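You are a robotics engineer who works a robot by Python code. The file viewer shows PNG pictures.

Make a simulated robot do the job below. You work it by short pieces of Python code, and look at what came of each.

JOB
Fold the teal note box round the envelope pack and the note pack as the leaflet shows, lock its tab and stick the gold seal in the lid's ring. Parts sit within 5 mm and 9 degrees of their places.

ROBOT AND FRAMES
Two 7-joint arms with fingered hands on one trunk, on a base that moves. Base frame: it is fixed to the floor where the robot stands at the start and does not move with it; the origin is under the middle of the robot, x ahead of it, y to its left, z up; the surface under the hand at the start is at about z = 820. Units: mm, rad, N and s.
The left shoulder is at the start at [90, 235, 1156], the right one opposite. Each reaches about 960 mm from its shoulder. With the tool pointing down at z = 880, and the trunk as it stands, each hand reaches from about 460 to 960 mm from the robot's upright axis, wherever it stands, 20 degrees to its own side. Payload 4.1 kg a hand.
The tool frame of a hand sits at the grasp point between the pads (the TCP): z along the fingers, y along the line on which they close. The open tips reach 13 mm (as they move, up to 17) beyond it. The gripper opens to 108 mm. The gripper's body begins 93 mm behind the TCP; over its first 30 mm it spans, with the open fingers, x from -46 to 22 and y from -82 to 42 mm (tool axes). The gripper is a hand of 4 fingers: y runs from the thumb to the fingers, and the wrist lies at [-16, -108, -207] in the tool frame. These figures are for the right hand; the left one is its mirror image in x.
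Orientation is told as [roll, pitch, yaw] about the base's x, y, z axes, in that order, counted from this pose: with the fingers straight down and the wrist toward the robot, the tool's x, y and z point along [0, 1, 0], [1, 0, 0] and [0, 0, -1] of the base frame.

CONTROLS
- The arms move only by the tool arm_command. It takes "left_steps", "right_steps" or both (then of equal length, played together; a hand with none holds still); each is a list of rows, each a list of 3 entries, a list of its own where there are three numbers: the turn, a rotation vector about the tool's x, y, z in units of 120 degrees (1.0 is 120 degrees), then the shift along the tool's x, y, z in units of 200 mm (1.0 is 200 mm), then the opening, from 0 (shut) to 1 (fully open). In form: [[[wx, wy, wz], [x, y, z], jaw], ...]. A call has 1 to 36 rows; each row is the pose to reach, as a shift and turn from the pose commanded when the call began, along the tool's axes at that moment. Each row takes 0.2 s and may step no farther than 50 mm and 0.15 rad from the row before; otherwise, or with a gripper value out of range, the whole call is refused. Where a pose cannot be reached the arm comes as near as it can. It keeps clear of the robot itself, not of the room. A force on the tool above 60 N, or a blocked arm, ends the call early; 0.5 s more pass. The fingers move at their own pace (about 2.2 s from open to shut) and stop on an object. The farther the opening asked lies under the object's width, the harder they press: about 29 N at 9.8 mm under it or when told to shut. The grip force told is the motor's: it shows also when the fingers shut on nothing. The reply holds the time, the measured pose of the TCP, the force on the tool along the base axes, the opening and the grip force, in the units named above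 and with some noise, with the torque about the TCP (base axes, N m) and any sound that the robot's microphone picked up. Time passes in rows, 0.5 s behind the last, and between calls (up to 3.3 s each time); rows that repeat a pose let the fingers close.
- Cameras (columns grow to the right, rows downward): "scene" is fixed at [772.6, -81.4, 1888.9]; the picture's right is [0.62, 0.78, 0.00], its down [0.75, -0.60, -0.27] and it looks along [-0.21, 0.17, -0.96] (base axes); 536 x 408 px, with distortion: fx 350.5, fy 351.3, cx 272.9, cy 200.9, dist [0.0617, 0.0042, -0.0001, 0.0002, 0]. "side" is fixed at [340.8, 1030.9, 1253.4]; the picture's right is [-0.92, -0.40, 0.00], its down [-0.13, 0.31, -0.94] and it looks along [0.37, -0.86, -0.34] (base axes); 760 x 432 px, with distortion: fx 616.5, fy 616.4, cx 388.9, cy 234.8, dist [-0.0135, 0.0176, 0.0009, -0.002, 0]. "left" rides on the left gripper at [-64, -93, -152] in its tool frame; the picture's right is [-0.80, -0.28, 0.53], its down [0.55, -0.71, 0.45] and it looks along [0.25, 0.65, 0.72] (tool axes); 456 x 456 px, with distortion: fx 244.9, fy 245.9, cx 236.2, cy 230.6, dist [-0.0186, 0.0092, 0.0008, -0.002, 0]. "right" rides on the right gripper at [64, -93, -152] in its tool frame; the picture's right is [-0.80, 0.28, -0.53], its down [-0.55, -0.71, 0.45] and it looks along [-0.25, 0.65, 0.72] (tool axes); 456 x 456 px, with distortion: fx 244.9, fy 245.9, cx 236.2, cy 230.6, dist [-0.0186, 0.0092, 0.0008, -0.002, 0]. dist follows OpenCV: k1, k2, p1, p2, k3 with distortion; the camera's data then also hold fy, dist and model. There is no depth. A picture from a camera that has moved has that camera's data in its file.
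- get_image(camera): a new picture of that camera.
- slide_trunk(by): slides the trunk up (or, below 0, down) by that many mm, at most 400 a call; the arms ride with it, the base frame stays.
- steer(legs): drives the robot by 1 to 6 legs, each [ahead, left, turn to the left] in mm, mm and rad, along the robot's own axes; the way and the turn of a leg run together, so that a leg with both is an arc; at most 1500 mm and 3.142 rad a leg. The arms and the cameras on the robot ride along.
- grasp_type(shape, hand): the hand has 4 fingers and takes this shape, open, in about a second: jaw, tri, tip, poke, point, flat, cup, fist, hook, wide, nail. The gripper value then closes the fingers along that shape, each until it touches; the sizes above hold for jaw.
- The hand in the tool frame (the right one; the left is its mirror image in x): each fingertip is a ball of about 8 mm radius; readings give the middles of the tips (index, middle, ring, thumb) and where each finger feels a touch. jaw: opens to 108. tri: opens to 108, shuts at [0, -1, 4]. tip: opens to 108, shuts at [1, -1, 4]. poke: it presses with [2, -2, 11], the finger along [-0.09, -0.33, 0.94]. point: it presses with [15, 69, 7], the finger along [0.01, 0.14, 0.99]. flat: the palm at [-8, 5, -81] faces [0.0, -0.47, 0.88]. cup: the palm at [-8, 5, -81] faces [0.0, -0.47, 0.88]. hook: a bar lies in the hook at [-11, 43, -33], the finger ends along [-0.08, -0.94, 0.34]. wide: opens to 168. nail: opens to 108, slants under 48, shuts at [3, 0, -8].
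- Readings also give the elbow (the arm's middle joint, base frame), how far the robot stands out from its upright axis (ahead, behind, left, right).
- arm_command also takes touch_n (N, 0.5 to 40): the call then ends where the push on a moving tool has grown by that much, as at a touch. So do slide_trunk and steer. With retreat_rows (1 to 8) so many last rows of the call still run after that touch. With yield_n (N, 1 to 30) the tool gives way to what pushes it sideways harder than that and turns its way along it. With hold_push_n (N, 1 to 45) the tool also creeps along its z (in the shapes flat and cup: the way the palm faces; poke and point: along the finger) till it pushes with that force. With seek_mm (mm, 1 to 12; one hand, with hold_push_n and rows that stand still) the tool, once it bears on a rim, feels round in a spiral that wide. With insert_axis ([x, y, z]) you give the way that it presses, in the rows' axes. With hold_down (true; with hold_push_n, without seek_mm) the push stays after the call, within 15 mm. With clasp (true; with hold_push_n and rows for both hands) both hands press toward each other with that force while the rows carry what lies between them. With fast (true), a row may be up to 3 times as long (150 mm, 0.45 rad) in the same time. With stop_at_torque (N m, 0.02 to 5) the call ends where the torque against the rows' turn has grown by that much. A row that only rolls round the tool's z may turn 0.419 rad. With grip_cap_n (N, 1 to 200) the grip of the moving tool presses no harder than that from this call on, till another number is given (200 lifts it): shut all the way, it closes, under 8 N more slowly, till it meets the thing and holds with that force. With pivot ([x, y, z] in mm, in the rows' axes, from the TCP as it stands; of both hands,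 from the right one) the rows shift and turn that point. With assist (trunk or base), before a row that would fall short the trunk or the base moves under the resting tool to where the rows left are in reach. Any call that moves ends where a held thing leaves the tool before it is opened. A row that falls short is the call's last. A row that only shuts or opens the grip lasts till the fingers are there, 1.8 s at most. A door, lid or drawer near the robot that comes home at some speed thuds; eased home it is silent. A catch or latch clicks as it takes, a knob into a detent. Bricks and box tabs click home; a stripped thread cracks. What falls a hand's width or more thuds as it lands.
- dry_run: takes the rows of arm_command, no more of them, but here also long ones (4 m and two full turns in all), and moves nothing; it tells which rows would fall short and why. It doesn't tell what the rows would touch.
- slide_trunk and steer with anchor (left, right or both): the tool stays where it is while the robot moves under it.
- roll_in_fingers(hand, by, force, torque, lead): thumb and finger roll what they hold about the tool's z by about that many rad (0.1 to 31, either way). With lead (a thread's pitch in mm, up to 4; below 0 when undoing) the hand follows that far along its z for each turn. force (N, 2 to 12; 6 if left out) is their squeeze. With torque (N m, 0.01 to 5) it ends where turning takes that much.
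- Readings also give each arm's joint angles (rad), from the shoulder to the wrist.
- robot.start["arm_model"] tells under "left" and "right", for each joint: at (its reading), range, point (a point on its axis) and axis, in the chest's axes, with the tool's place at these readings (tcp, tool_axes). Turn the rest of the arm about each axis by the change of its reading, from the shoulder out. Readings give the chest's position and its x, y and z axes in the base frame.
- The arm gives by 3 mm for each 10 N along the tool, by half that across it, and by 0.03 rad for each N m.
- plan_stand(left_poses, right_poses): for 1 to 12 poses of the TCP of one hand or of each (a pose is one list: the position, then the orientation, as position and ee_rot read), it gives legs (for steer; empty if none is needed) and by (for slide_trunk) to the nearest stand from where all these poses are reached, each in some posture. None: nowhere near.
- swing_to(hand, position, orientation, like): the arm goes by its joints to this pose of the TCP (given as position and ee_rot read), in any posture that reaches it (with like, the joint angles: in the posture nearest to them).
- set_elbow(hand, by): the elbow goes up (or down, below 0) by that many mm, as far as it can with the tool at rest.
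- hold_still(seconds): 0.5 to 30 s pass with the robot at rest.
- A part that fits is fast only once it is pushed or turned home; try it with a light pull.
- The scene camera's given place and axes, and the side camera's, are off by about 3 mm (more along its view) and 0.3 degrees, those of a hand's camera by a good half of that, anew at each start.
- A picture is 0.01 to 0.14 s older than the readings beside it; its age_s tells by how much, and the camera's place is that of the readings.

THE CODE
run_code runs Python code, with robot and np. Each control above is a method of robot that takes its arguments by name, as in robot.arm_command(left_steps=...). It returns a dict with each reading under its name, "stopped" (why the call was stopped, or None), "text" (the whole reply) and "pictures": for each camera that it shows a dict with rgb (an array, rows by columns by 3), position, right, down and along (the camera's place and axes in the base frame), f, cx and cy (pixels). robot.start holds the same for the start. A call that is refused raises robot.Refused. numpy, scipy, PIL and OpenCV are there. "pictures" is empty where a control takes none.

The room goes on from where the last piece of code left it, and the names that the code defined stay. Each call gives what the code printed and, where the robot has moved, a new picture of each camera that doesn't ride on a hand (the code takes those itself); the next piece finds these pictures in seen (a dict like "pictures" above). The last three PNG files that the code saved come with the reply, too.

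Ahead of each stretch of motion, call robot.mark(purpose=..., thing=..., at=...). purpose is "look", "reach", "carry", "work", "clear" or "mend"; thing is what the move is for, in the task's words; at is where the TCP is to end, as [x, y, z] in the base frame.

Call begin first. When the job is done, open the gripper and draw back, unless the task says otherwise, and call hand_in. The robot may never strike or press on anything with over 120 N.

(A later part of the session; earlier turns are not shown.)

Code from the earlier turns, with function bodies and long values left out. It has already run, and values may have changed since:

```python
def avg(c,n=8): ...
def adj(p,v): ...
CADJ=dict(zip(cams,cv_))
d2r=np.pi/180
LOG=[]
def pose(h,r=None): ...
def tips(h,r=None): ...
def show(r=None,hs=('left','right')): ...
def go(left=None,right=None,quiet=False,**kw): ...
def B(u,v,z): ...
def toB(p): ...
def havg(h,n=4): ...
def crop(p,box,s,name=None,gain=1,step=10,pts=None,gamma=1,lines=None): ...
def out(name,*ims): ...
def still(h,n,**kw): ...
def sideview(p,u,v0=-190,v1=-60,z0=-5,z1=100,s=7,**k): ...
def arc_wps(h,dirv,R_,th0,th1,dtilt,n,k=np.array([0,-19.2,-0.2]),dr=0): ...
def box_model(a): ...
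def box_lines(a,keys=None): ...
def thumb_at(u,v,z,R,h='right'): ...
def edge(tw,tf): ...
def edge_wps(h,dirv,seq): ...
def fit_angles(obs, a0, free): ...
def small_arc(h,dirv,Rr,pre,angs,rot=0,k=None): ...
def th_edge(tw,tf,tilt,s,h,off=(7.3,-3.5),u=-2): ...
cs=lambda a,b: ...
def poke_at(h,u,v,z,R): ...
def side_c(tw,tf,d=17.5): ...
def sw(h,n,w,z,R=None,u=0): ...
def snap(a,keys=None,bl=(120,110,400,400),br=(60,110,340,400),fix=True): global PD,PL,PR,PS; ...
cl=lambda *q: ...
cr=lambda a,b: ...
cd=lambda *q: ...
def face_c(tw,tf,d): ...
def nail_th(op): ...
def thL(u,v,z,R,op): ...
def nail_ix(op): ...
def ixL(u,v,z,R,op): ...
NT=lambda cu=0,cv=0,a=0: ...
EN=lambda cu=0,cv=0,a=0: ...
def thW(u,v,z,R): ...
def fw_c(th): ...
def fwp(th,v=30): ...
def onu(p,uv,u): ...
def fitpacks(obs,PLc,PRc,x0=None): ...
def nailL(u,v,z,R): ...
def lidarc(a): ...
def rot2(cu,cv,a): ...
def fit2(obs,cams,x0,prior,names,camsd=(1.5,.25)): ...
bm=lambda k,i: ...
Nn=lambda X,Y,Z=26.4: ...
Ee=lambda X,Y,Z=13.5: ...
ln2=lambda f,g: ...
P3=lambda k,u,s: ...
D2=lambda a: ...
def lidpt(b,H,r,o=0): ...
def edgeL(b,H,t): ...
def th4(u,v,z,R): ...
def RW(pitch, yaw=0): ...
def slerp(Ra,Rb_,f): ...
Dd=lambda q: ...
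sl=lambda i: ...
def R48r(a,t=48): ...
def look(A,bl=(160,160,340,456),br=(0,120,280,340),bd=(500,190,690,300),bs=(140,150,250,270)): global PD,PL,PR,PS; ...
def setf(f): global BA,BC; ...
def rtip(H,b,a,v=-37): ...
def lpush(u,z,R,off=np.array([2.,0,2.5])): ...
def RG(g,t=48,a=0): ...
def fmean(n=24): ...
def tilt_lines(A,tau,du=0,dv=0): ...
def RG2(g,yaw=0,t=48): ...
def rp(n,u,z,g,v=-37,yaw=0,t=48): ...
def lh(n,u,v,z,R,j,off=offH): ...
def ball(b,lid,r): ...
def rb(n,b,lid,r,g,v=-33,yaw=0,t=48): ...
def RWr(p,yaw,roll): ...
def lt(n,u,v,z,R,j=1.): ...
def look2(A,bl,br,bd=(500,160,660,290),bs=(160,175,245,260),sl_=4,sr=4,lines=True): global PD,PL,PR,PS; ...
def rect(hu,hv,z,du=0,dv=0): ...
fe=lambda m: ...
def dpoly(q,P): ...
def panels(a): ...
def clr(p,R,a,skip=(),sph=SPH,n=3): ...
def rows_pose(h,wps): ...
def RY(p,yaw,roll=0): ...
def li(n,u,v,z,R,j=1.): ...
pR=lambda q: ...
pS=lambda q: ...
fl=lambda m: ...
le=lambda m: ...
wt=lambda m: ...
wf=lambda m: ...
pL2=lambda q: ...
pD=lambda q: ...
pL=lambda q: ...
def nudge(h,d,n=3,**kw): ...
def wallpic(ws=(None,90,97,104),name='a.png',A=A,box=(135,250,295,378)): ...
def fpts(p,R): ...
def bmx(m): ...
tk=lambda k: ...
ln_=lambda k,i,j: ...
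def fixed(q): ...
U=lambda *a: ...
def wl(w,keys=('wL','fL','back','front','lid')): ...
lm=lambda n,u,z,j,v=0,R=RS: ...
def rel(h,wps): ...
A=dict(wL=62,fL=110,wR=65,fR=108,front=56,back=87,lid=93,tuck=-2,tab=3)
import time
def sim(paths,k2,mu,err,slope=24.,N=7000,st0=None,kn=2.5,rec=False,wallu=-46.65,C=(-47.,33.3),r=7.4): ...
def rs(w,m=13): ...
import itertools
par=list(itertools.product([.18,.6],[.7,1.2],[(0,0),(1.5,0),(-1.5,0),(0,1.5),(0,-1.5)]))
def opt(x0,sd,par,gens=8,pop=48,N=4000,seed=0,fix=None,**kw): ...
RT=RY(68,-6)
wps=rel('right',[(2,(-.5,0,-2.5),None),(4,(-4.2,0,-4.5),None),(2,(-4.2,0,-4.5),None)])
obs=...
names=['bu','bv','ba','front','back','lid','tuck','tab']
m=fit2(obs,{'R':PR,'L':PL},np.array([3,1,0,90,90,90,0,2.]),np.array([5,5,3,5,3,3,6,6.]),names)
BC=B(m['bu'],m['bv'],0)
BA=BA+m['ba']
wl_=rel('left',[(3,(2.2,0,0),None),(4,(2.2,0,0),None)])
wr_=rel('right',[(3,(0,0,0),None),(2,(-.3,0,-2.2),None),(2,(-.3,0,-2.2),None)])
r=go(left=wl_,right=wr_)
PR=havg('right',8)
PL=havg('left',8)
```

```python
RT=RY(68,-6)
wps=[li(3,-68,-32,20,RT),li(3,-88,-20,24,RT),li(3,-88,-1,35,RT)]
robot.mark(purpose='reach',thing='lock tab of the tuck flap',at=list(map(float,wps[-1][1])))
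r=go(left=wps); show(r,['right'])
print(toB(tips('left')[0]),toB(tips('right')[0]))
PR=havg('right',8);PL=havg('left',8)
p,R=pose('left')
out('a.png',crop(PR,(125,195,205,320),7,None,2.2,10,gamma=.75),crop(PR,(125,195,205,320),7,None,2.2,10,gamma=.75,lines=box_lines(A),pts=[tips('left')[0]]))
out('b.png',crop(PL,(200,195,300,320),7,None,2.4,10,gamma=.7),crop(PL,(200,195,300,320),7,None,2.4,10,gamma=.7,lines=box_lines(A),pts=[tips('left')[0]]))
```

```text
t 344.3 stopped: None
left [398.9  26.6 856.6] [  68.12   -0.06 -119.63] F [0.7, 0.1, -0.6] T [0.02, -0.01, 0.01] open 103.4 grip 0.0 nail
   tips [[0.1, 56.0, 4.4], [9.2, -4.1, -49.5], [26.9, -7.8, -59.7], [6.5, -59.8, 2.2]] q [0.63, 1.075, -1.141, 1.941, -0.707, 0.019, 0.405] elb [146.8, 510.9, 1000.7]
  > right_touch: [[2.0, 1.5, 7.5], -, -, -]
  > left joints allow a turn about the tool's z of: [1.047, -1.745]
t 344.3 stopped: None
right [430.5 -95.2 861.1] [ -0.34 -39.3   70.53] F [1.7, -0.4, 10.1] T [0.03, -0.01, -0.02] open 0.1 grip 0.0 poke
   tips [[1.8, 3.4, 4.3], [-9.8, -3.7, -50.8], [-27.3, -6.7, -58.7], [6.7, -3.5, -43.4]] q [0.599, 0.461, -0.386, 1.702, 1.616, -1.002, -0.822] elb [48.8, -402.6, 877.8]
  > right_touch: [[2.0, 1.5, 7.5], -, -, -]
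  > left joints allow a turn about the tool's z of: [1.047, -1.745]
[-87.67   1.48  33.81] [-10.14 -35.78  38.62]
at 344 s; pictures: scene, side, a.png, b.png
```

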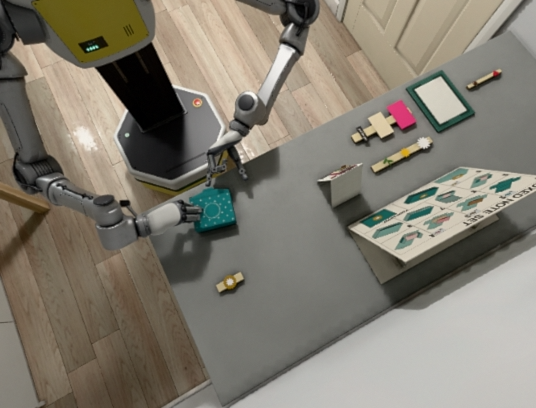

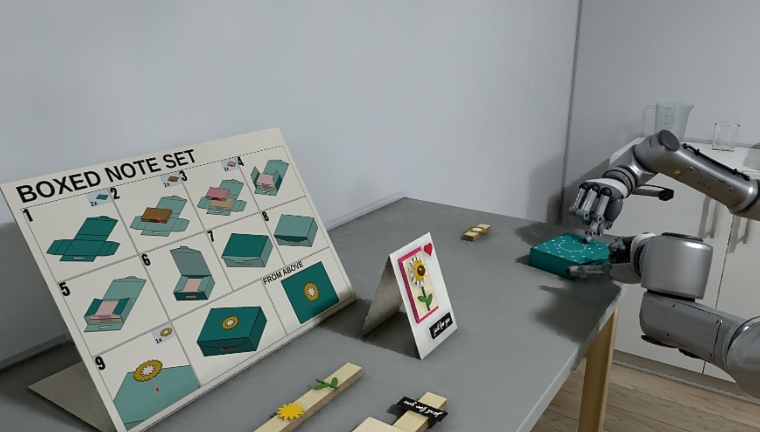

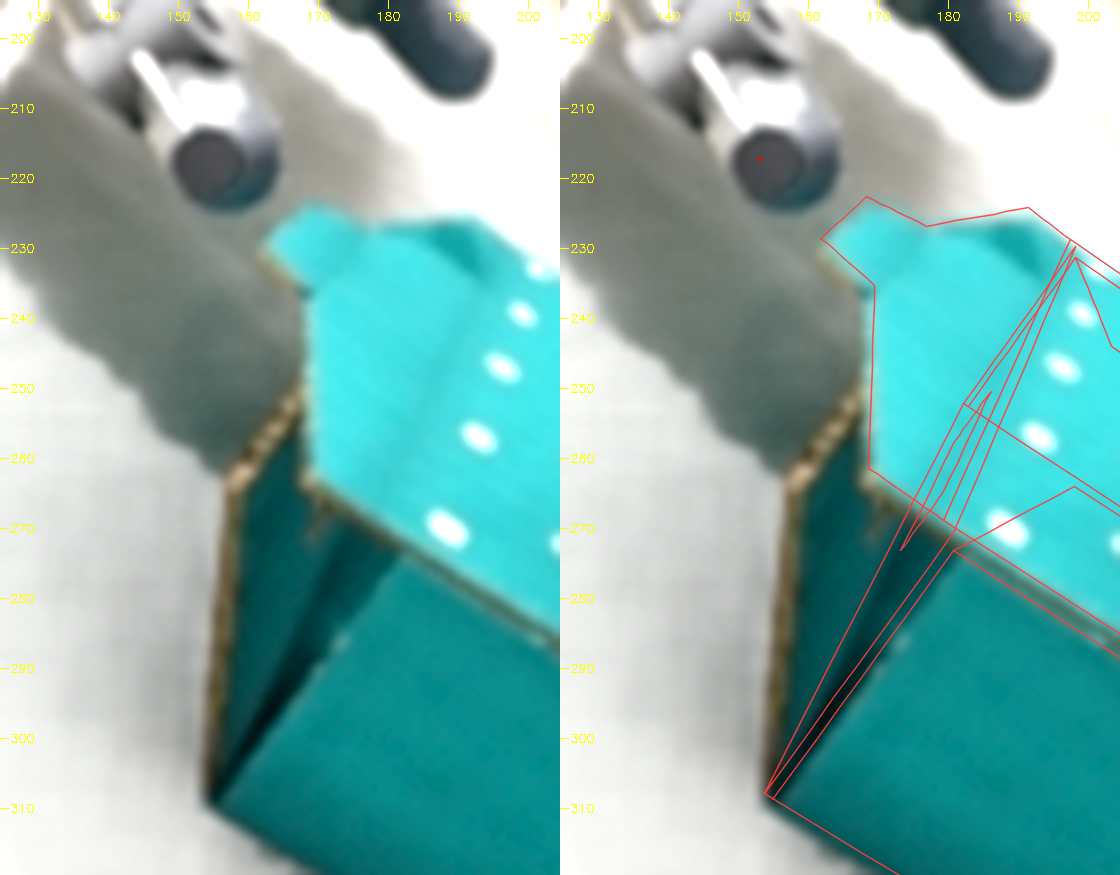

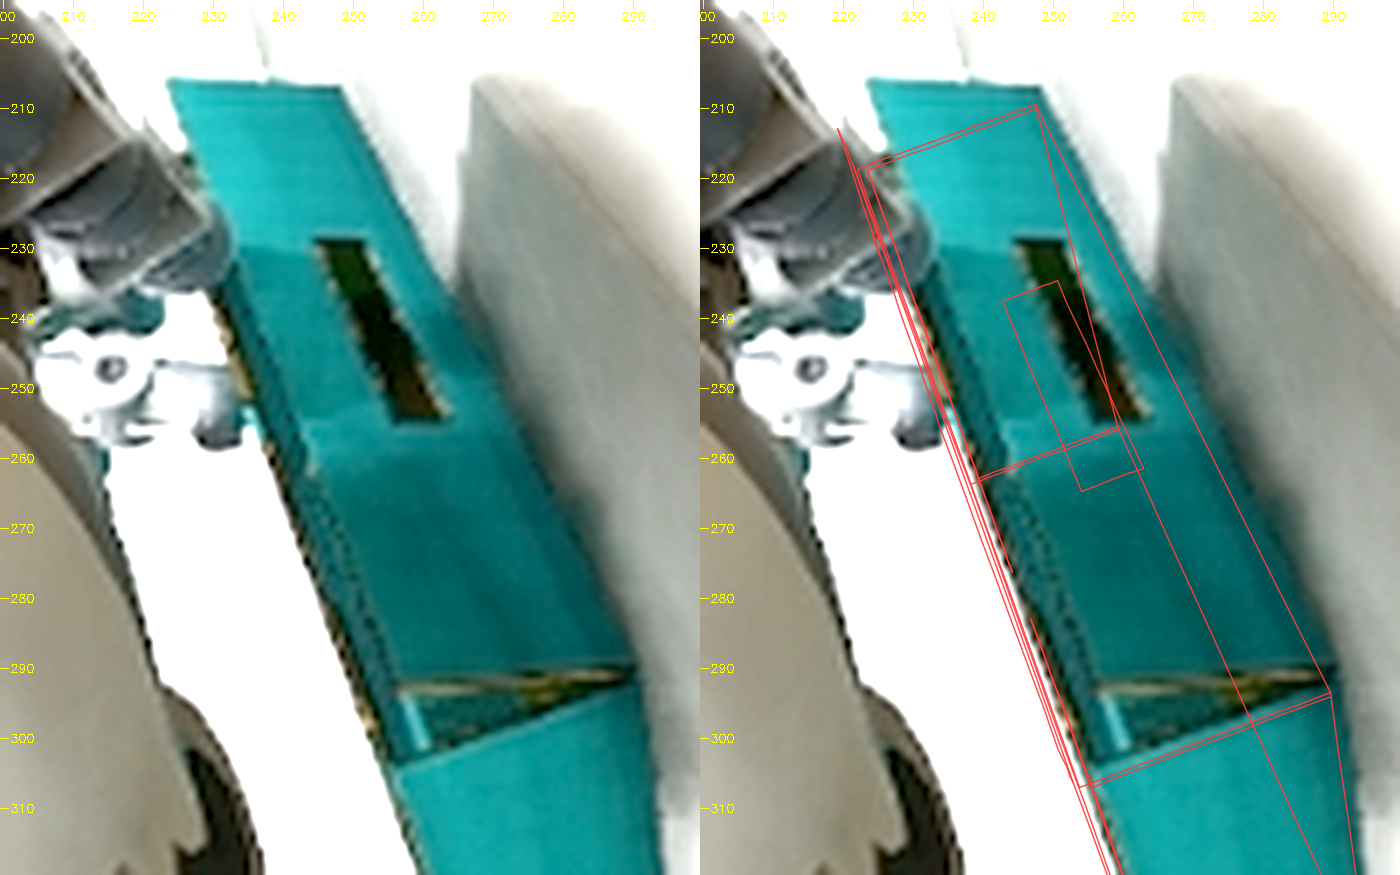

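```python
ixq=toB(tips('left')[0])
obs=[('R',U(154.5,309.3),bm('front',3)),('R',U(158,263.5),bm('front',2)),('R',U(168.5,263.3),tk('cR')),('R',U(162,230),tk('tR')),('R',U(168.7,224),tk('tL')),('R',U(168.5,236.5),tk('rR')),('R',U(192,225.3),tk('cL')),('R',U(177.5,227),tk('rL')),
('R',U(185,273.6),ln_('lid',2,3)),('R',U(203,285.2),ln_('lid',2,3)),('R',U(158.5,305.5),ln_('wR',2,3)),('R',U(181,275),ln_('wR',2,3)),
('L',U(223.3,205.8),bm('front',2)),('L',U(248,207.2),bm('front',3)),('L',U(256.3,293.2),bm('front',1)),('L',U(290,290.8),bm('front',0)),('L',U(244,228.7),sl(2)),('L',U(251.3,228.7),sl(3)),('L',U(264,254.5),sl(0)),('L',U(255.7,255),sl(1)),('L',U(257,303.8),wf),('L',U(285,293),wf),
('R',U(156.3,216.7),lambda m:fixed(ixq+[m['iu'],m['iv'],m['iz']])(m)),('L',U(224.5,228.3),lambda m:fixed(ixq+[m['iu'],m['iv'],m['iz']])(m))]
names=['bu','bv','ba','wL','wR','front','back','lid','tuck','tab','iu','iv','iz']
m=fit2(obs,{'R':PR,'L':PL},np.array([0,0,0,90,90,60,90,90,0,2.,0,0,0]),np.array([3,3,2,8,8,5,1,2,6,6.,2,3,2]),names)
print({k:np.round(v,1) for k,v in bmx(m)['tk'].items()}); print('index in box',fixed(ixq+[m['iu'],m['iv'],m['iz']])(m), 'reading',ixq)
def sim3(paths,k2,mu,err,slope=23.,N=5000,kn=2.5,rec=False,C=(-47.4,33.3),r=7.4,th0=60.,Lw=32.6,st0=(0,0),hold=None):
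    n=len(k2); k1=.6; C=np.array(C); Hh=np.array([-46.,-.35]); ph=np.zeros(n)+st0[0];be=np.zeros(n)+st0[1];php=ph.copy();bep=be.copy(); th=np.zeros(n)+(hold or th0)
    ax=np.array([-np.cos(slope*d2r),np.sin(slope*d2r)]); Tt=np.zeros((9,n)); Fm=np.zeros(n); bm_=be.copy(); pm=ph.copy(); m_=paths.shape[1]; H=[]
    Pold=paths[:,0]+err; dph=np.zeros(n); dbe=np.zeros(n); dth=np.zeros(n); cr=lambda a,b:a[:,0]*b[:,1]-a[:,1]*b[:,0]; dot=lambda a,b:a[:,0]*b[:,0]+a[:,1]*b[:,1]; perp=lambda a:np.stack([-a[:,1],a[:,0]],1)
    def seg(P,A0,t,L): s=np.clip(dot(P-A0,t),0,L); return A0+s[:,None]*t,s
    for it in range(N):
        x=min(it/(N*.95),1)*(m_-1); i=min(int(x),m_-2); P=paths[:,i]*(1-(x-i))+paths[:,i+1]*(x-i)+err; dP=P-Pold; Pold=P
        t1=np.stack([-np.cos(ph*d2r),-np.sin(ph*d2r)],1); t2=np.stack([-np.cos((ph+be)*d2r),-np.sin((ph+be)*d2r)],1); t3=np.stack([-np.cos(th*d2r),np.sin(th*d2r)],1); Rt=C+18.75*t1; Tp=Rt+8.6*t2; Wt=Hh+(Lw-.65)*t3
        M=np.zeros((4,n)); Ft=np.zeros((n,2))
        q2,s2=seg(P,Rt,t2,8.6); q1,s1=seg(P,C,t1,18.75); q3,s3=seg(P,Hh,t3,Lw-.65); w1,sw1=seg(Wt,C,t1,18.75); w2,sw2=seg(Wt,Rt,t2,8.6); w3,sw3=seg(Tp,Hh,t3,Lw-.65)
        a1=np.clip((Rt-P)@ax,0,40); a2=np.clip((Tp-P)@ax,0,40)
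        # (point, body, other point, other body, distance, on): bodies 0 tuck 1 tab 2 wall 3 finger
        cs=[(q2,1,P,3,r+.65,s2>0),(q1,0,P,3,r+.65,(s1<18.75)|(s2<=0)),(Rt,0,P+a1[:,None]*ax,3,r+.65,a1>0),(Tp,1,P+a2[:,None]*ax,3,r+.65,a2>0),(q3,2,P,3,r+.65,True),(w1,0,Wt,2,1.3,True),(w2,1,Wt,2,1.3,sw2>0),(Tp,1,w3,2,1.3,(sw3<Lw-.65)&((sw3<9.9)|(sw3>18.3)))]
        def vel(Q,b): return dP if b==3 else -perp(Q-Hh)*(dth*d2r)[:,None] if b==2 else perp(Q-C)*(dph*d2r)[:,None]+b*perp(Q-Rt)*(dbe*d2r)[:,None]
        for j,(Q,b,O,ob,D0,on) in enumerate(cs):
            d=Q-O; L=np.sqrt(dot(d,d))+1e-9; nn=d/L[:,None]; kk=kn if ob==3 else 7.; Nn_=np.maximum(D0-L,0)*kk*on; m__=mu if ob==3 else .5
            Qc=Q-.65*nn; tt=perp(nn); Tt[j]=np.clip(Tt[j]+kk*dot(vel(Qc,ob)-vel(Qc,b),tt),-m__*Nn_,m__*Nn_); F=nn*Nn_[:,None]+tt*Tt[j][:,None]
            for bb,sg in((b,1),(ob,-1)):
                if bb<2: M[0]+=sg*cr(Qc-C,F); M[1]+=sg*bb*cr(Qc-Rt,F)
                elif bb==2: M[2]-=sg*cr(Qc-Hh,F)
                else: Ft+=F
        dph=(M[0]-k1*(ph-php)-np.maximum(ph-91,0)*20)/90; dbe=(M[1]-k2*(be-bep))/12; dth=(M[2]-.6*(th-th0)-np.maximum(th-90.6,0)*60)/170*(hold is None); ph=ph+dph; be=be+dbe; th=th+dth
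        for a_,tp in((ph,php),(be,bep)):
            e=a_-1.316*tp; tp+=np.sign(e)*np.maximum(np.abs(e)-26,0)/1.316
        Fm=np.maximum(Fm,np.hypot(*Ft.T)); bm_=np.maximum(bm_,be); pm=np.maximum(pm,ph)
        if rec and it%(N//20)==0: H.append(np.c_[P,ph,be,th,Ft])
    return dict(ph=ph,be=be,th=th,php=php,bep=bep,Fm=Fm,bm=bm_,pm=pm,H=np.array(H),Tp=Tp)
cands={'opt':[[-88.7, 36.1], [-80.3, 29.8], [-77.5, 23.4], [-66.8, 27.4], [-63.9, 25.3]],
'a':[(-86,36),(-79,33),(-76,24),(-70,22),(-62,23)],'b':[(-78,42),(-77,25),(-71,22),(-62,23)],'c':[(-84,38),(-78,30),(-75,23),(-68,23),(-62,24)],'d':[(-86,35),(-79,30),(-75,23),(-68,24),(-63,24)]}
P_=np.array([rs(w,25) for w in cands.values() for _ in par]); k2=np.array([p[0] for w in cands for p in par]); mu=np.array([p[1] for w in cands for p in par]); er=np.array([p[2] for w in cands for p in par],float)
t0=time.time(); S_=sim3(P_,k2,mu,er,N=9000); print(time.time()-t0)
for i,k in enumerate(cands):
    s=slice(i*20,i*20+20); print(k,'bmax',S_['bm'][s].round().astype(int).reshape(4,5).tolist(),'F',S_['Fm'][s].reshape(4,5).max(1).round(1),'phimax',S_['pm'][s].reshape(4,5).mean(1).round(),'th',S_['th'][s].reshape(4,5).mean(1).round())
```

```text
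cams [-0.8  0.1 -0.  -0.   0.1  0.1  0.4  0.3  1.1 -0.1 -0.   0.1]
{'bu': (-0.0, 1.2), 'bv': (-1.6, 1.3), 'ba': (-0.2, 0.3), 'wL': (89.8, 1.2), 'wR': (90.8, 6.1), 'front': (61.7, 0.7), 'back': (90.3, 0.6), 'lid': (90.0, 0.7), 'tuck': (-1.5, 1.9), 'tab': (3.0, 4.3), 'iu': (0.9, 1.3), 'iv': (0.4, 1.7), 'iz': (1.7, 0.5)}
[[-0.2, -0.1], [-0.1, -0.2], [0.2, -0.4], [-0.5, -0.2], [-0.2, -0.4], [1.1, 0.6], [-0.1, -0.2], [0.1, 0.8], [-0.1, 0.0], [-0.0, 0.0], [0.3, 0.0], [0.0, 0.0], [-0.8, -0.1], [0.1, 0.2], [-0.5, -0.1], [0.2, -0.4], [-0.1, -0.2], [0.4, 0.0], [0.2, 0.7], [-0.1, 0.3], [0.0, 0.0], [-0.1, 0.0], [-0.0, -0.0], [0.1, -0.1]]
{'cL': array([-56.2,  62. ,  33.6]), 'cR': array([-56.2, -62. ,  33.6]), 'rL': array([-66.4,  18.2,  33.8]), 'rR': array([-66.4, -18.2,  33.8]), 'tL': array([-75.4,  13.5,  33.6]), 'tR': array([-75.4, -13.5,  33.6]), 'h2': array([-47.7,   0. ,  33.4]), 'h4': array([-66.4,   0. ,  33.8]), 'h5': array([-75.4,   0. ,  33.6])}
index in box [-86.8    3.21  35.5 ] reading [-87.67   1.48  33.81]
12.036093473434448
opt bmax [[154, 159, 147, 158, 150], [157, 161, 147, 161, 152], [148, 152, 139, 151, 143], [149, 154, 139, 153, 143]] F [3.5 3.7 6.8 9. ] phimax [0. 0. 4. 4.] th [70. 70. 70. 70.]
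a bmax [[152, 0, 149, 158, 147], [155, 0, 151, 159, 150], [148, 148, 143, 151, 144], [150, 155, 146, 154, 148]] F [18.3 18.8 18.6 28.3] phimax [15. 15. 16. 16.] th [72. 72. 72. 72.]
b bmax [[152, 153, 149, 158, 147], [155, 158, 151, 159, 151], [148, 149, 143, 151, 144], [150, 155, 146, 154, 148]] F [19.1 25.9 18.8 32.5] phimax [18. 19. 20. 20.] th [72. 72. 72. 72.]
c bmax [[156, 157, 152, 161, 150], [158, 161, 154, 162, 153], [150, 150, 146, 152, 147], [152, 156, 148, 156, 149]] F [16.5 11.  18.4 25.1] phimax [14. 11. 17. 16.] th [73. 73. 73. 73.]
d bmax [[153, 157, 148, 158, 149], [156, 159, 151, 160, 151], [148, 150, 142, 152, 144], [150, 153, 142, 153, 145]] F [ 3.8  6.1  7.8 12.7] phimax [2. 3. 3. 4.] th [71. 71. 71. 71.]
at 344 s; pictures: none, as the robot has not moved
```

```python
_sim=sim; sim=sim3
t0=time.time()
pp=list(itertools.product([.18,.6],[.55,1.0],[(0,0),(1.1,0),(-1.1,0),(0,1.3),(0,-1.3)]))
b3=opt([(-86.5,36.5),(-80,30.5),(-76.5,24),(-68,25.5),(-63.5,25)],1.0,pp,gens=5,pop=30,N=6000,C=(-47.7,33.7),th0=61.7,kn=2.)
print(time.time()-t0); print(b3[0],b3[1].tolist()); print(b3[2].reshape(-1,5)); print(b3[3].reshape(-1,5)); print(b3[4].reshape(-1,5))
S_=sim3(np.array([rs(b3[1],25)]*2),np.array([.18,.6]),np.array([.8,.8]),np.zeros((2,2)),N=9000,rec=True,C=(-47.7,33.7),th0=61.7,kn=2.)
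print(np.c_[S_['H'][:,0],S_['H'][:,1,2:]].round(1))
```

```text
63.466912508010864
0.029618161250295805 [[-86.5, 34.1], [-81.6, 31.4], [-76.5, 23.7], [-67.4, 26.9], [-64.2, 25.9]]
[[153. 157. 149. 157. 149.]
 [156. 159. 152. 159. 152.]
 [145. 148. 140. 148. 142.]
 [146. 151. 140. 150. 142.]]
[[3.  3.5 2.4 3.3 2.5]
 [3.  3.5 2.4 3.3 2.5]
 [5.8 6.2 5.4 6.2 5.5]
 [6.4 7.5 5.4 7.5 5.5]]
[[0. 0. 1. 1. 0.]
 [0. 0. 1. 1. 0.]
 [3. 2. 5. 4. 3.]
 [3. 2. 5. 4. 3.]]
[[-86.5  34.1   0.    0.   61.7   0.    0.    0.    0.   61.7   0.    0. ]
 [-85.2  33.4   0.    0.   61.7   0.    0.    0.    0.   61.7   0.    0. ]
 [-83.9  32.7   0.    0.   61.7   0.    0.    0.    0.   61.7   0.    0. ]
 [-82.7  32.    0.2   0.5  61.7   0.6  -0.    0.2   0.3  61.7   0.6  -0. ]
 [-81.5  31.2  -1.1   9.5  61.7   2.8   0.2   1.4   1.8  61.7   2.9   0.1]
 [-80.6  30.   -7.1  37.1  61.7   1.9   0.3   2.8   5.5  61.7   4.3   0.3]
 [-79.8  28.7  -7.8  48.6  61.7   1.5   0.4   3.   13.5  61.7   5.4   0.6]
 [-79.   27.5  -7.1  56.4  61.7   1.3   0.4   2.1  25.6  61.7   5.7   1. ]
 [-78.2  26.3  -5.6  62.5  61.7   1.2   0.4  -1.3  47.   61.7   4.    1. ]
 [-77.4  25.1  -3.7  67.4  61.7   1.    0.4  -0.3  54.5  61.7   3.6   1. ]
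 [-76.5  24.   -2.   72.2  61.7   1.    0.4   0.9  60.8  61.7   3.4   1.1]
 [-75.3  24.1  -3.4  81.9  61.7   1.    0.5  -1.3  72.4  61.7   3.2   1.2]
 [-73.9  24.6  -5.6  92.9  61.7   1.    0.5  -4.2  84.6  61.7   3.1   1.2]
 [-72.5  25.1  -7.2 103.2  61.7   0.9   0.6  -6.3  95.5  61.7   3.    1.3]
 [-71.1  25.6  -8.2 113.1  61.7   0.9   0.6  -7.9 105.5  61.7   3.    1.3]
 [-69.8  26.1  -8.7 122.7  61.7   1.    0.6  -8.9 115.1  61.7   3.1   1.4]
 [-68.4  26.6  -8.9 132.8  63.    1.3   0.6  -9.6 124.2  63.    3.4   1.3]
 [-67.   26.7  -7.6 143.4  65.5   1.8   0.5  -9.4 132.4  65.5   3.8   1.3]
 [-65.6  26.3  -6.4 151.   67.7   2.1   0.5  -7.  139.6  67.7   4.4   1.3]
 [-64.2  25.9  -6.7 154.8  69.7   1.9   0.5  -4.9 146.4  69.7   5.9   1.4]]
at 344 s; pictures: none, as the robot has not moved
```

```python
BC=B(m['bu'],m['bv'],0); BA=BA+m['ba']
c0=np.array([-86.8,3.2,35.5])
def tp(n,u,z,v=0.): return (n,np.array([u,v,z])-c0,None)
wps=rel('left',[tp(2,-84.2,33.2),tp(2,-81.6,31.4),tp(3,-78.9,27.4)])
robot.mark(purpose='work',thing='lock tab of the tuck flap (fold it under)',at=list(map(float,wps[-1][1])))
r=go(left=wps); show(r,['right']); c0=np.array([-78.9,0,27.4])
print(toB(tips('left')[0]),toB(tips('right')[0]))
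PR=havg('right',8);PL=havg('left',8)
A.update(front=61,tuck=-5,tab=52,back=90.3)
def tabpic(A,br=(135,200,205,290),bl=(200,200,280,290)):
    out('a.png',crop(PR,br,10,None,2.2,10,gamma=.75),crop(PR,br,10,None,2.2,10,gamma=.75,lines=box_lines(A),pts=[tips('left')[0]]))
    out('b.png',crop(PL,bl,9,None,2.4,10,gamma=.7),crop(PL,bl,9,None,2.4,10,gamma=.7,lines=box_lines(A),pts=[tips('left')[0]]))
tabpic(A)
```

```text
t 346.1 stopped: None
left [408.  21. 848.] [  68.12   -0.06 -119.63] F [0.9, 0.3, -0.3] T [-0.03, 0.0, 0.02] open 100.7 grip 0.1 nail
   tips [[0.2, 62.2, 2.4], [9.2, -4.1, -49.5], [26.9, -7.8, -59.7], [6.5, -59.8, 2.2]] q [0.628, 1.042, -1.138, 1.904, -0.707, 0.03, 0.393] elb [149.1, 499.7, 994.8]
  > right_touch: [[1.8, 0.6, 7.8], -, -, -]
  > left joints allow a turn about the tool's z of: [1.047, -1.745]
t 346.1 stopped: None
right [430.4 -95.2 861.1] [ -0.34 -39.3   70.53] F [0.7, 0.0, 11.0] T [0.05, 0.02, -0.02] open 0.1 grip 0.0 poke
   tips [[1.8, 3.4, 4.3], [-9.8, -3.7, -50.8], [-27.3, -6.7, -58.7], [6.7, -3.5, -43.4]] q [0.599, 0.461, -0.386, 1.702, 1.616, -1.002, -0.822] elb [48.8, -402.6, 877.8]
  > right_touch: [[1.8, 0.6, 7.8], -, -, -]
  > left joints allow a turn about the tool's z of: [1.047, -1.745]
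[-79.48  -4.58  26.05] [-10.1  -34.24  38.62]
at 347 s; pictures: scene, side, a.png, b.png
```

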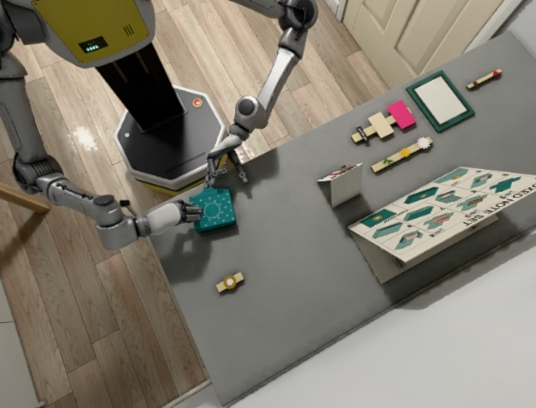

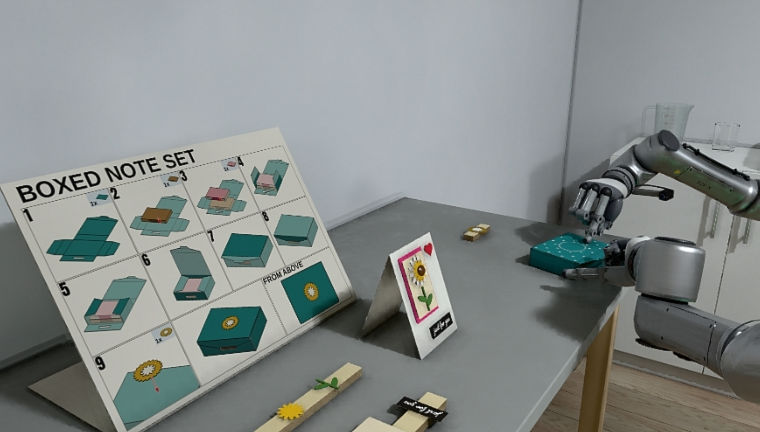

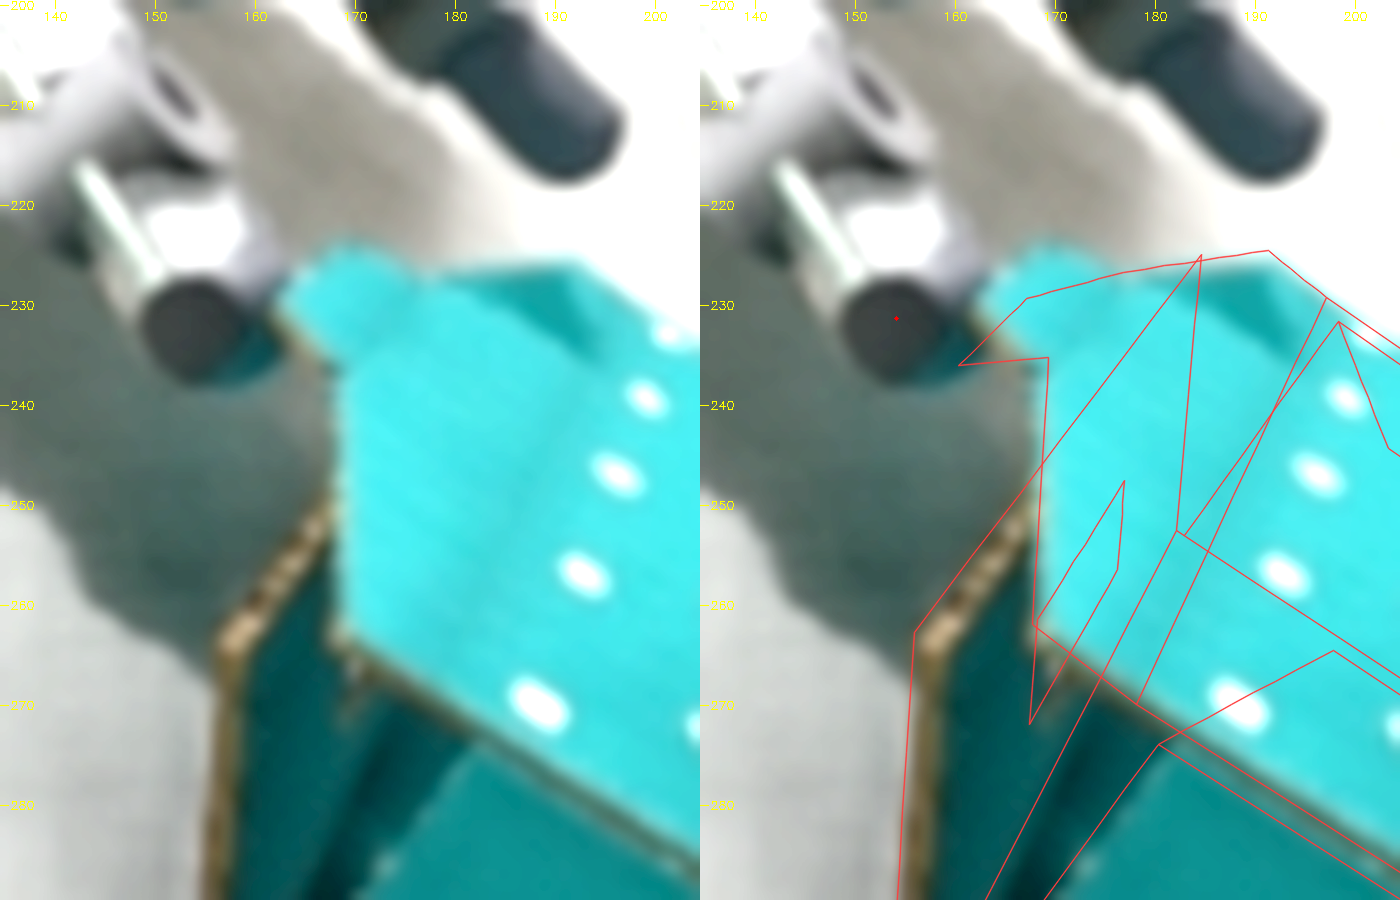

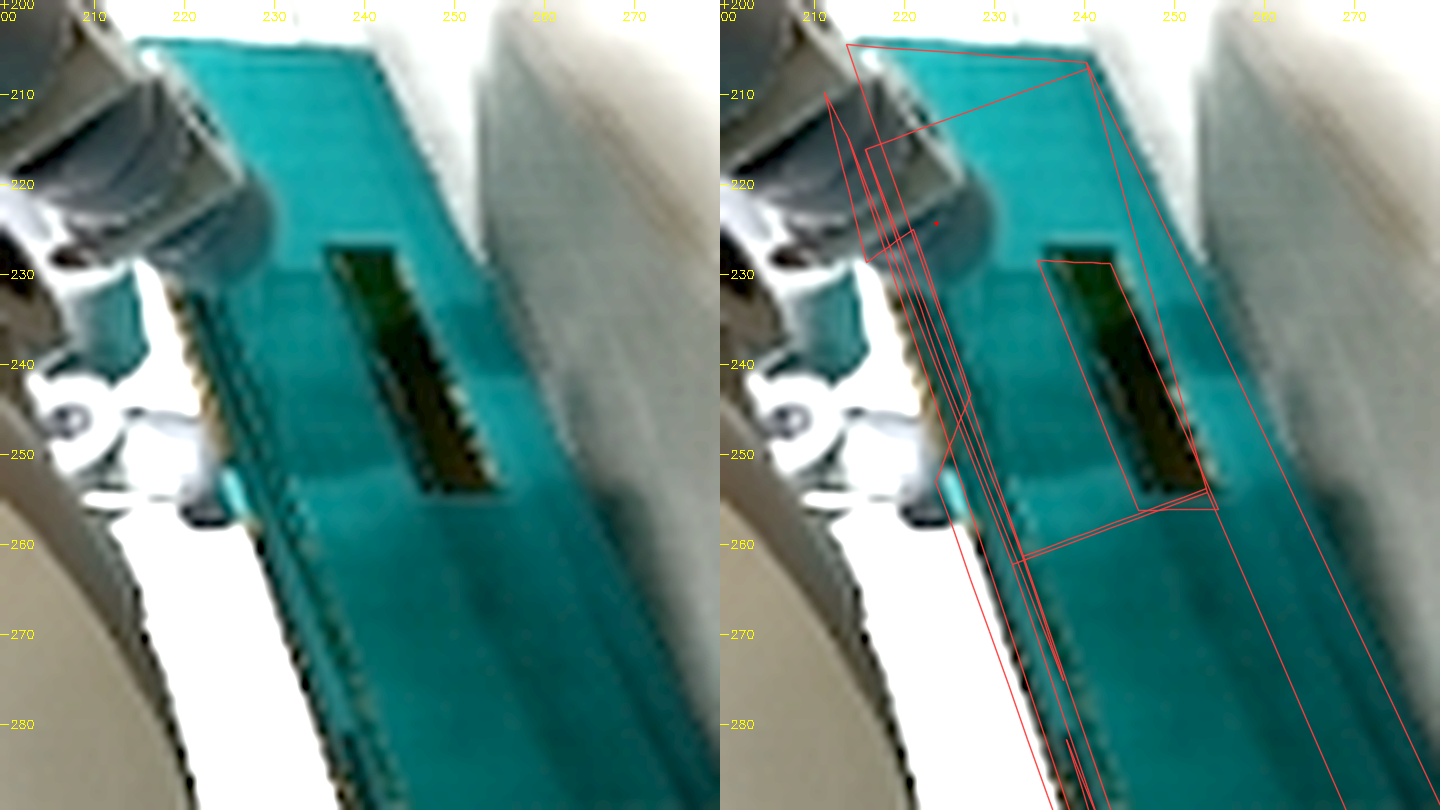

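```python
def fitix(R_,L_,extra=[],x0=None,names=None,pri=None):
    ixq=toB(tips('left')[0]); f=lambda m:fixed(ixq+[m['iu'],m['iv'],m['iz']])(m)
    return ixq,[('R',U(*R_),f),('L',U(*L_),f)]
ixq,o2=fitix((156.3,230.3),(223,224.3))
obs=[('R',U(158,263.5),bm('front',2)),('R',U(168.3,263.3),tk('cR')),('R',U(162,230),tk('tR')),('R',U(168.7,224),tk('tL')),('R',U(168,236),tk('rR')),('R',U(192,225.3),tk('cL')),('R',U(185,273.6),ln_('lid',2,3)),('R',U(203,285.2),ln_('lid',2,3)),('R',U(156,289),ln_('front',2,3)),
('L',U(215,204),bm('front',2)),('L',U(241,205.8),bm('front',3)),('L',U(235.7,227),sl(2)),('L',U(243.5,227),sl(3)),('L',U(255.5,254.3),sl(0)),('L',U(246.7,254.3),sl(1))]+o2
names=['bu','bv','ba','front','back','lid','tuck','tab','iu','iv','iz']
m=fit2(obs,{'R':PR,'L':PL},np.array([0,0,0,61,90,90,0,2.,0,0,0]),np.array([1,1,1,5,1,2,6,6.,2,3,2]),names)
print({k:np.round(v,1) for k,v in bmx(m)['tk'].items()}); print('index in box',fixed(ixq+[m['iu'],m['iv'],m['iz']])(m), 'reading',ixq)
t0=time.time()
pp=list(itertools.product([.18,.6],[.5,1.0],[(0,0),(1.7,0),(-1.7,0),(0,1.3),(0,-1.3)]))
kw=dict(C=(-47.7,33.7),th0=61.7,kn=1.3,r=7.1)
b4=opt([(-79,42),(-78,33),(-77,26),(-74,23.5),(-68,25.5),(-63.5,25)],1.2,pp,gens=5,pop=30,N=5000,**kw)
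print(time.time()-t0); print(b4[0],b4[1].tolist()); print(b4[2].reshape(-1,5)); print(b4[3].reshape(-1,5)); print(b4[4].reshape(-1,5))
b5=opt([(-86,37),(-81,34),(-78,29),(-75,24),(-68,25.5),(-63.5,25)],1.2,pp,gens=5,pop=30,N=5000,**kw)
print(time.time()-t0); print(b5[0],b5[1].tolist()); print(b5[2].reshape(-1,5)); print(b5[3].reshape(-1,5)); print(b5[4].reshape(-1,5))
```

```text
cams [-0.4 -0.1 -0.1 -0.   0.   0.1  0.4  0.9  0.6 -0.1 -0.   0. ]
{'bu': (0.1, 0.8), 'bv': (-0.3, 0.9), 'ba': (0.1, 0.3), 'front': (61.8, 1.0), 'back': (90.3, 0.7), 'lid': (90.0, 0.7), 'tuck': (-0.7, 2.2), 'tab': (1.1, 4.9), 'iu': (0.1, 0.9), 'iv': (0.5, 1.4), 'iz': (1.4, 0.5)}
[[-0.0, -0.1], [0.3, -0.2], [-0.6, -0.1], [-0.3, -0.4], [1.5, 1.4], [-0.1, -0.1], [-0.1, 0.0], [-0.1, 0.0], [-0.1, 0.0], [-0.7, -0.1], [-0.1, -0.2], [-0.1, 0.0], [0.2, 0.3], [0.2, 0.0], [0.0, 0.2], [0.0, -0.0], [0.1, -0.1]]
{'cL': array([-56.1,  62. ,  33.5]), 'cR': array([-56.1, -62. ,  33.5]), 'rL': array([-66.4,  18.2,  33.6]), 'rR': array([-66.4, -18.2,  33.6]), 'tL': array([-75.4,  13.5,  33.5]), 'tR': array([-75.4, -13.5,  33.5]), 'h2': array([-47.6,   0. ,  33.4]), 'h4': array([-66.4,   0. ,  33.6]), 'h5': array([-75.4,   0. ,  33.5])}
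index in box [-79.47  -3.69  27.48] reading [-79.48  -4.58  26.05]
39.59806704521179
0.2313033354233927 [[-81.2, 42.5], [-75.7, 33.1], [-77.4, 24.2], [-76.9, 20.2], [-66.4, 22.9], [-63.4, 26.0]]
[[154. 159. 147. 158. 150.]
 [156. 160. 150. 159. 152.]
 [143. 145. 134. 146. 139.]
 [144. 154. 134. 147. 140.]]
[[ 2.5  2.7  2.3  2.9  2.2]
 [ 5.4  6.8  4.   6.2  4.6]
 [ 6.6  6.8  6.5  8.8  6.1]
 [ 8.5 10.6  5.5  8.6  7.6]]
[[19. 19. 19. 19. 19.]
 [19. 19. 19. 19. 19.]
 [20. 20. 19. 20. 20.]
 [20. 21. 20. 20. 20.]]
83.88179731369019
0.24597580956967594 [[-87.4, 35.5], [-82.0, 33.4], [-77.8, 27.3], [-77.6, 24.0], [-69.7, 21.8], [-62.5, 25.4]]
[[155. 158. 149. 159. 150.]
 [156. 162. 151. 160. 153.]
 [145. 144. 137. 147. 143.]
 [146. 153. 137. 149. 142.]]
[[ 2.7  3.6  2.2  2.8  2.5]
 [ 3.9  4.6  2.7  4.4  3.4]
 [ 7.9  9.   6.6 10.9  6.6]
 [ 9.  13.   5.2 10.1  7.3]]
[[ 8. 11.  4.  7.  8.]
 [ 8. 11.  4.  7.  8.]
 [20. 20. 20. 20. 19.]
 [19. 20. 17. 20. 19.]]
at 347 s; pictures: none, as the robot has not moved
```

```python
c0=np.array([-79.5,-3.7,27.5])
wps=rel('left',[tp(2,-85.5,32,-2),tp(2,-83,41,-1),tp(2,-77.5,39,-1),tp(2,-76,33,-1),tp(4,-76.8,24.5,-1)])
robot.mark(purpose='work',thing='lock tab of the tuck flap (fold it under)',at=list(map(float,wps[-1][1])))
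r=go(left=wps); show(r,['right']); c0=np.array([-76.8,-1,24.5])
print(toB(tips('left')[0]),toB(tips('right')[0]))
PR=havg('right',8);PL=havg('left',8)
A.update(front=60,tuck=17,tab=55,back=90.3)
tabpic(A)
```

```text
t 349.6 stopped: None
left [412.1  21.7 845.8] [  68.18   -0.23 -119.63] F [-0.1, -0.6, 1.9] T [-0.09, 0.04, -0.05] open 98.4 grip 0.1 nail
   tips [[-0.5, 60.4, 2.7], [9.2, -4.1, -49.5], [26.9, -7.8, -59.7], [6.5, -59.8, 2.2]] q [0.618, 1.033, -1.122, 1.887, -0.7, 0.051, 0.38] elb [151.3, 500.2, 986.6]
  > left_touch: [[-0.9, 60.2, 8.9], -, -, -]
  > right_touch: [[1.6, 0.7, 7.3], -, -, -]
  > left joints allow a turn about the tool's z of: [1.047, -1.745]
t 349.6 stopped: None
right [430.3 -95.2 861.1] [ -0.34 -39.3   70.53] F [0.5, 0.1, 10.0] T [0.06, 0.01, -0.03] open 0.1 grip 0.1 poke
   tips [[1.8, 3.4, 4.3], [-9.8, -3.7, -50.8], [-27.3, -6.7, -58.7], [6.7, -3.5, -43.4]] q [0.599, 0.461, -0.386, 1.702, 1.616, -1.004, -0.822] elb [48.8, -402.6, 877.8]
  > left_touch: [[-0.9, 60.2, 8.9], -, -, -]
  > right_touch: [[1.6, 0.7, 7.3], -, -, -]
  > left joints allow a turn about the tool's z of: [1.047, -1.745]
[-75.82  -0.49  23.27] [-10.2  -34.28  38.62]
at 350 s; pictures: scene, side, a.png, b.png
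```

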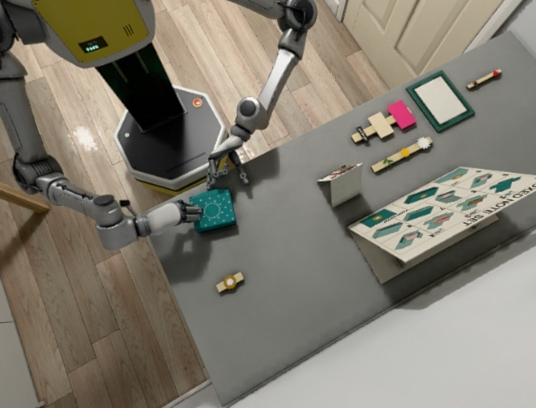

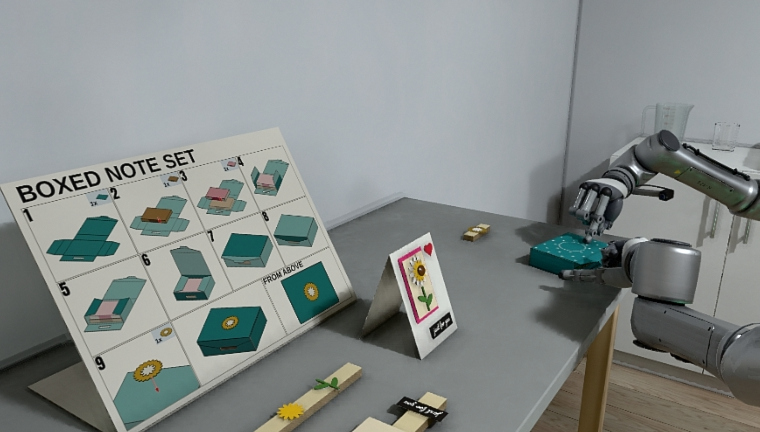

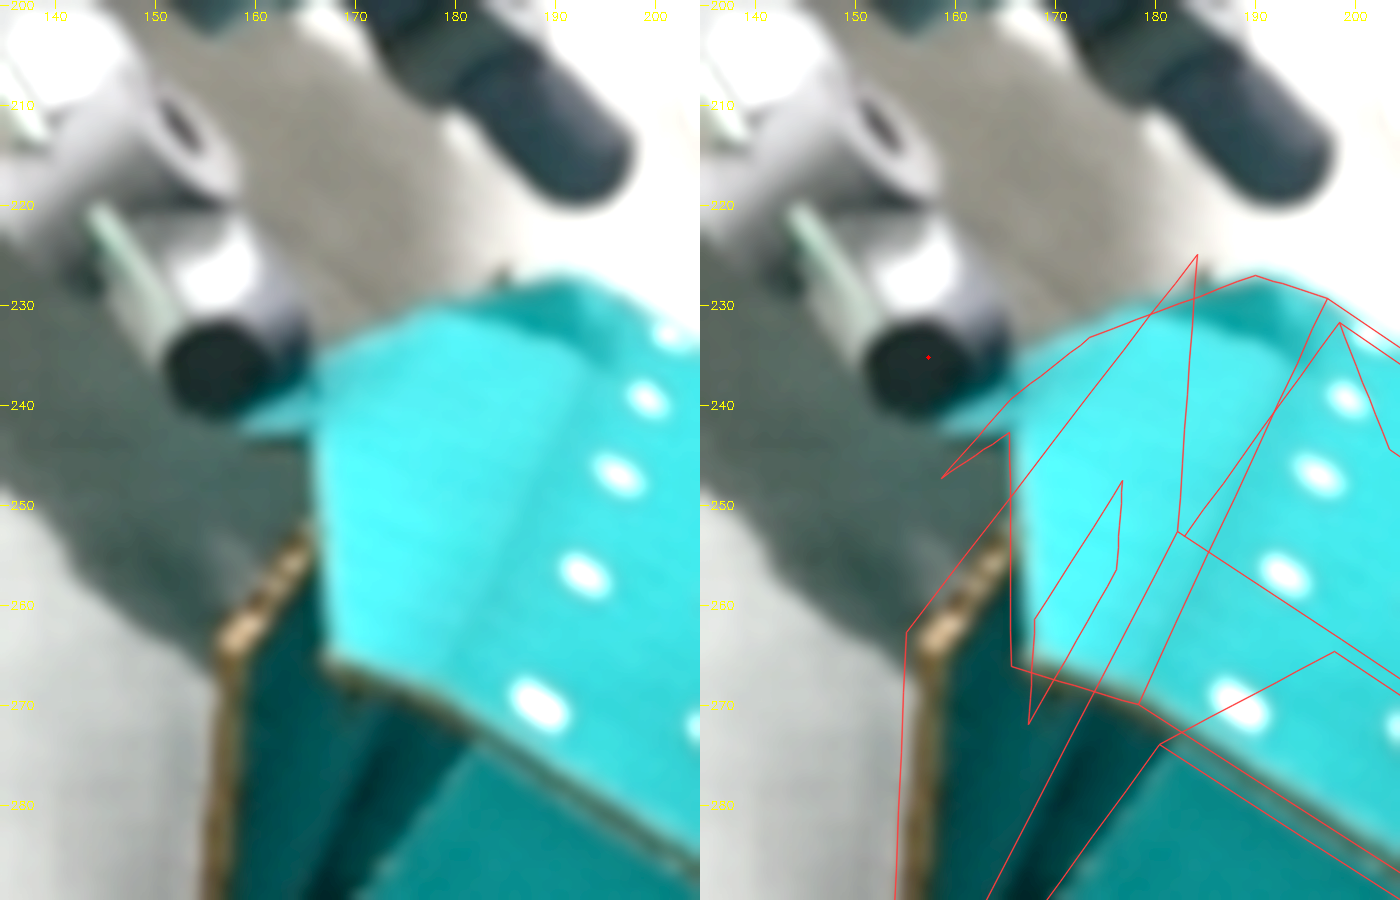

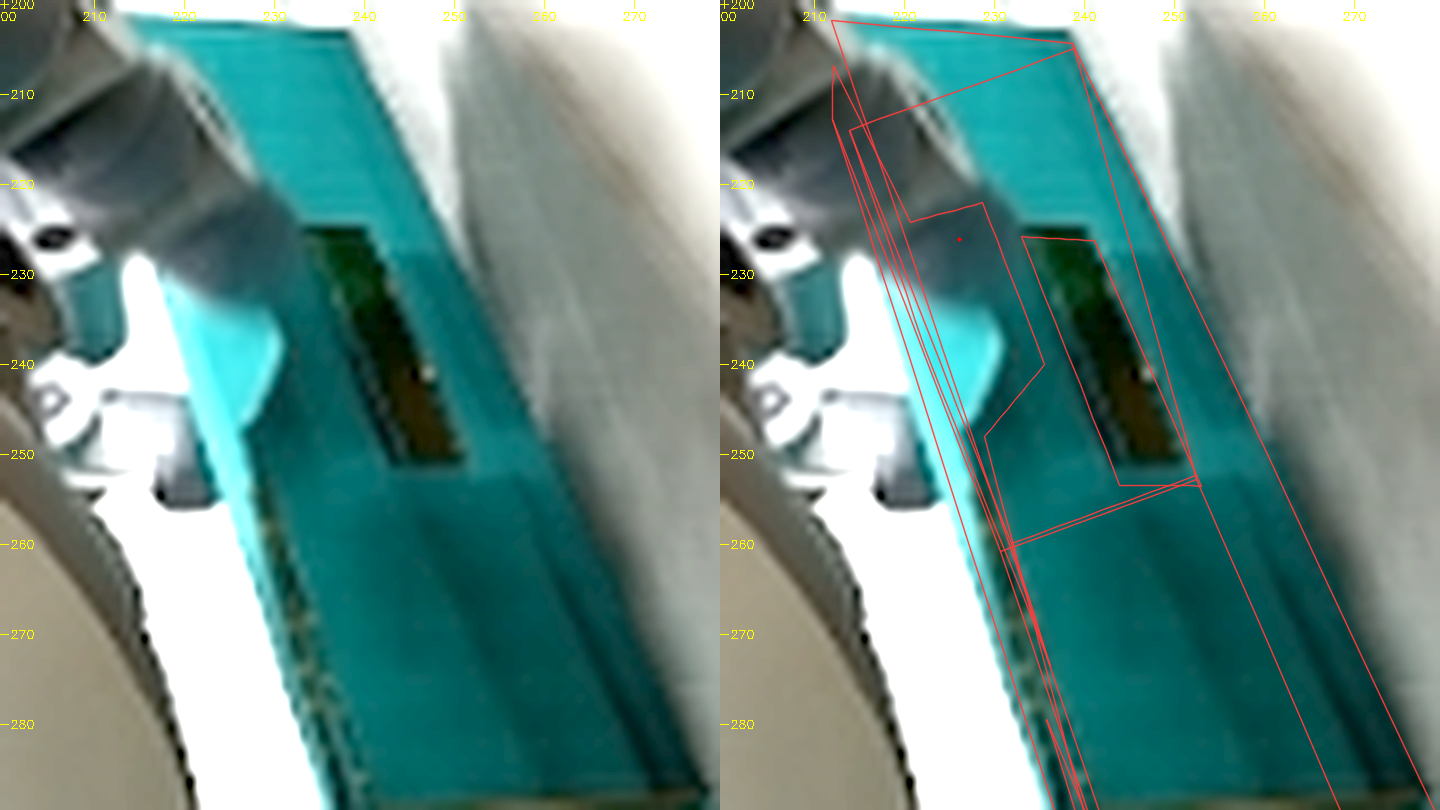

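```python
ixq,o2=fitix((157.8,234),(225.3,226))
obs=[('R',U(158,263.3),bm('front',2)),('R',U(167.3,265.8),tk('cR')),('R',U(158,242.6),tk('tR')),('R',U(166,242.5),tk('rR')),('R',U(191,226.7),tk('cL')),('R',U(185,273.6),ln_('lid',2,3)),('R',U(203,285.2),ln_('lid',2,3)),('R',U(156,289),ln_('front',2,3)),
('L',U(238.7,203.2),bm('front',3)),('L',U(233,224.8),sl(2)),('L',U(240.5,224.8),sl(3)),('L',U(252,251.3),sl(0)),('L',U(243,251.3),sl(1)),('L',U(231,237.7),tk('tL')),('L',U(226.3,247.3),tk('rL'))]+o2
m=fit2(obs,{'R':PR,'L':PL},np.array([0,0,0,61,90,90,14,40.,0,0,0]),np.array([1,1,1,5,1,2,8,20.,2,3,2]),names)
print({k:np.round(v,1) for k,v in bmx(m)['tk'].items()}); print('index in box',fixed(ixq+[m['iu'],m['iv'],m['iz']])(m), 'reading',ixq)
S_=sim3(np.array([rs([(-77.5,42),(-77.5,39),(-76,33),(-76.8,24.5)],25)]*6),np.array([.18,.18,.3,.3,.6,.6]),np.array([.5,1.]*3),np.zeros((6,2)),N=6000,rec=True,**kw)
print(S_['H'][-1].round(1),S_['ph'].round(),S_['be'].round())
```

```text
cams [-0.2 -0.3 -0.2  0.   0.   0.1  0.7  0.9 -0.3 -0.1  0.   0.1]
{'bu': (0.1, 0.8), 'bv': (-0.5, 1.0), 'ba': (0.3, 0.3), 'front': (62.2, 1.1), 'back': (90.0, 0.7), 'lid': (90.1, 0.7), 'tuck': (13.2, 2.1), 'tab': (35.6, 4.9), 'iu': (-0.7, 1.0), 'iv': (1.7, 1.5), 'iz': (0.5, 0.5)}
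[[0.0, 0.3], [0.1, -0.0], [-0.4, 0.3], [0.9, -0.5], [-0.3, -0.2], [-0.1, 0.0], [0.0, 0.0], [-0.2, 0.0], [-0.4, 0.1], [-0.7, -0.3], [0.1, -0.1], [0.2, 0.2], [0.1, 0.3], [-0.0, -0.4], [0.4, 0.6], [0.2, -0.0], [0.1, -0.2]]
{'cL': array([-55.7,  62. ,  31.7]), 'cR': array([-55.7, -62. ,  31.7]), 'rL': array([-65.7,  18.2,  29.3]), 'rR': array([-65.7, -18.2,  29.3]), 'tL': array([-71.6,  13.5,  22.6]), 'tR': array([-71.6, -13.5,  22.6]), 'h2': array([-47.5,   0. ,  33.7]), 'h4': array([-65.7,   0. ,  29.3]), 'h5': array([-71.6,   0. ,  22.6])}
index in box [-76.57   2.06  23.75] reading [-75.82  -0.49  23.27]
[[-76.8  24.5  18.9  34.8  61.7   0.3  -0.5]
 [-76.8  24.5  19.   34.7  61.7   0.2  -0.7]
 [-76.8  24.5  19.3  32.1  61.7   0.5  -0.8]
 [-76.8  24.5  19.4  32.1  61.7   0.3  -1.1]
 [-76.8  24.5  20.1  25.9  61.6   1.   -1.5]
 [-76.8  24.5  20.3  26.2  61.6   0.5  -2. ]] [19. 19. 19. 19. 20. 20.] [35. 35. 32. 32. 26. 26.]
at 350 s; pictures: none, as the robot has not moved
```

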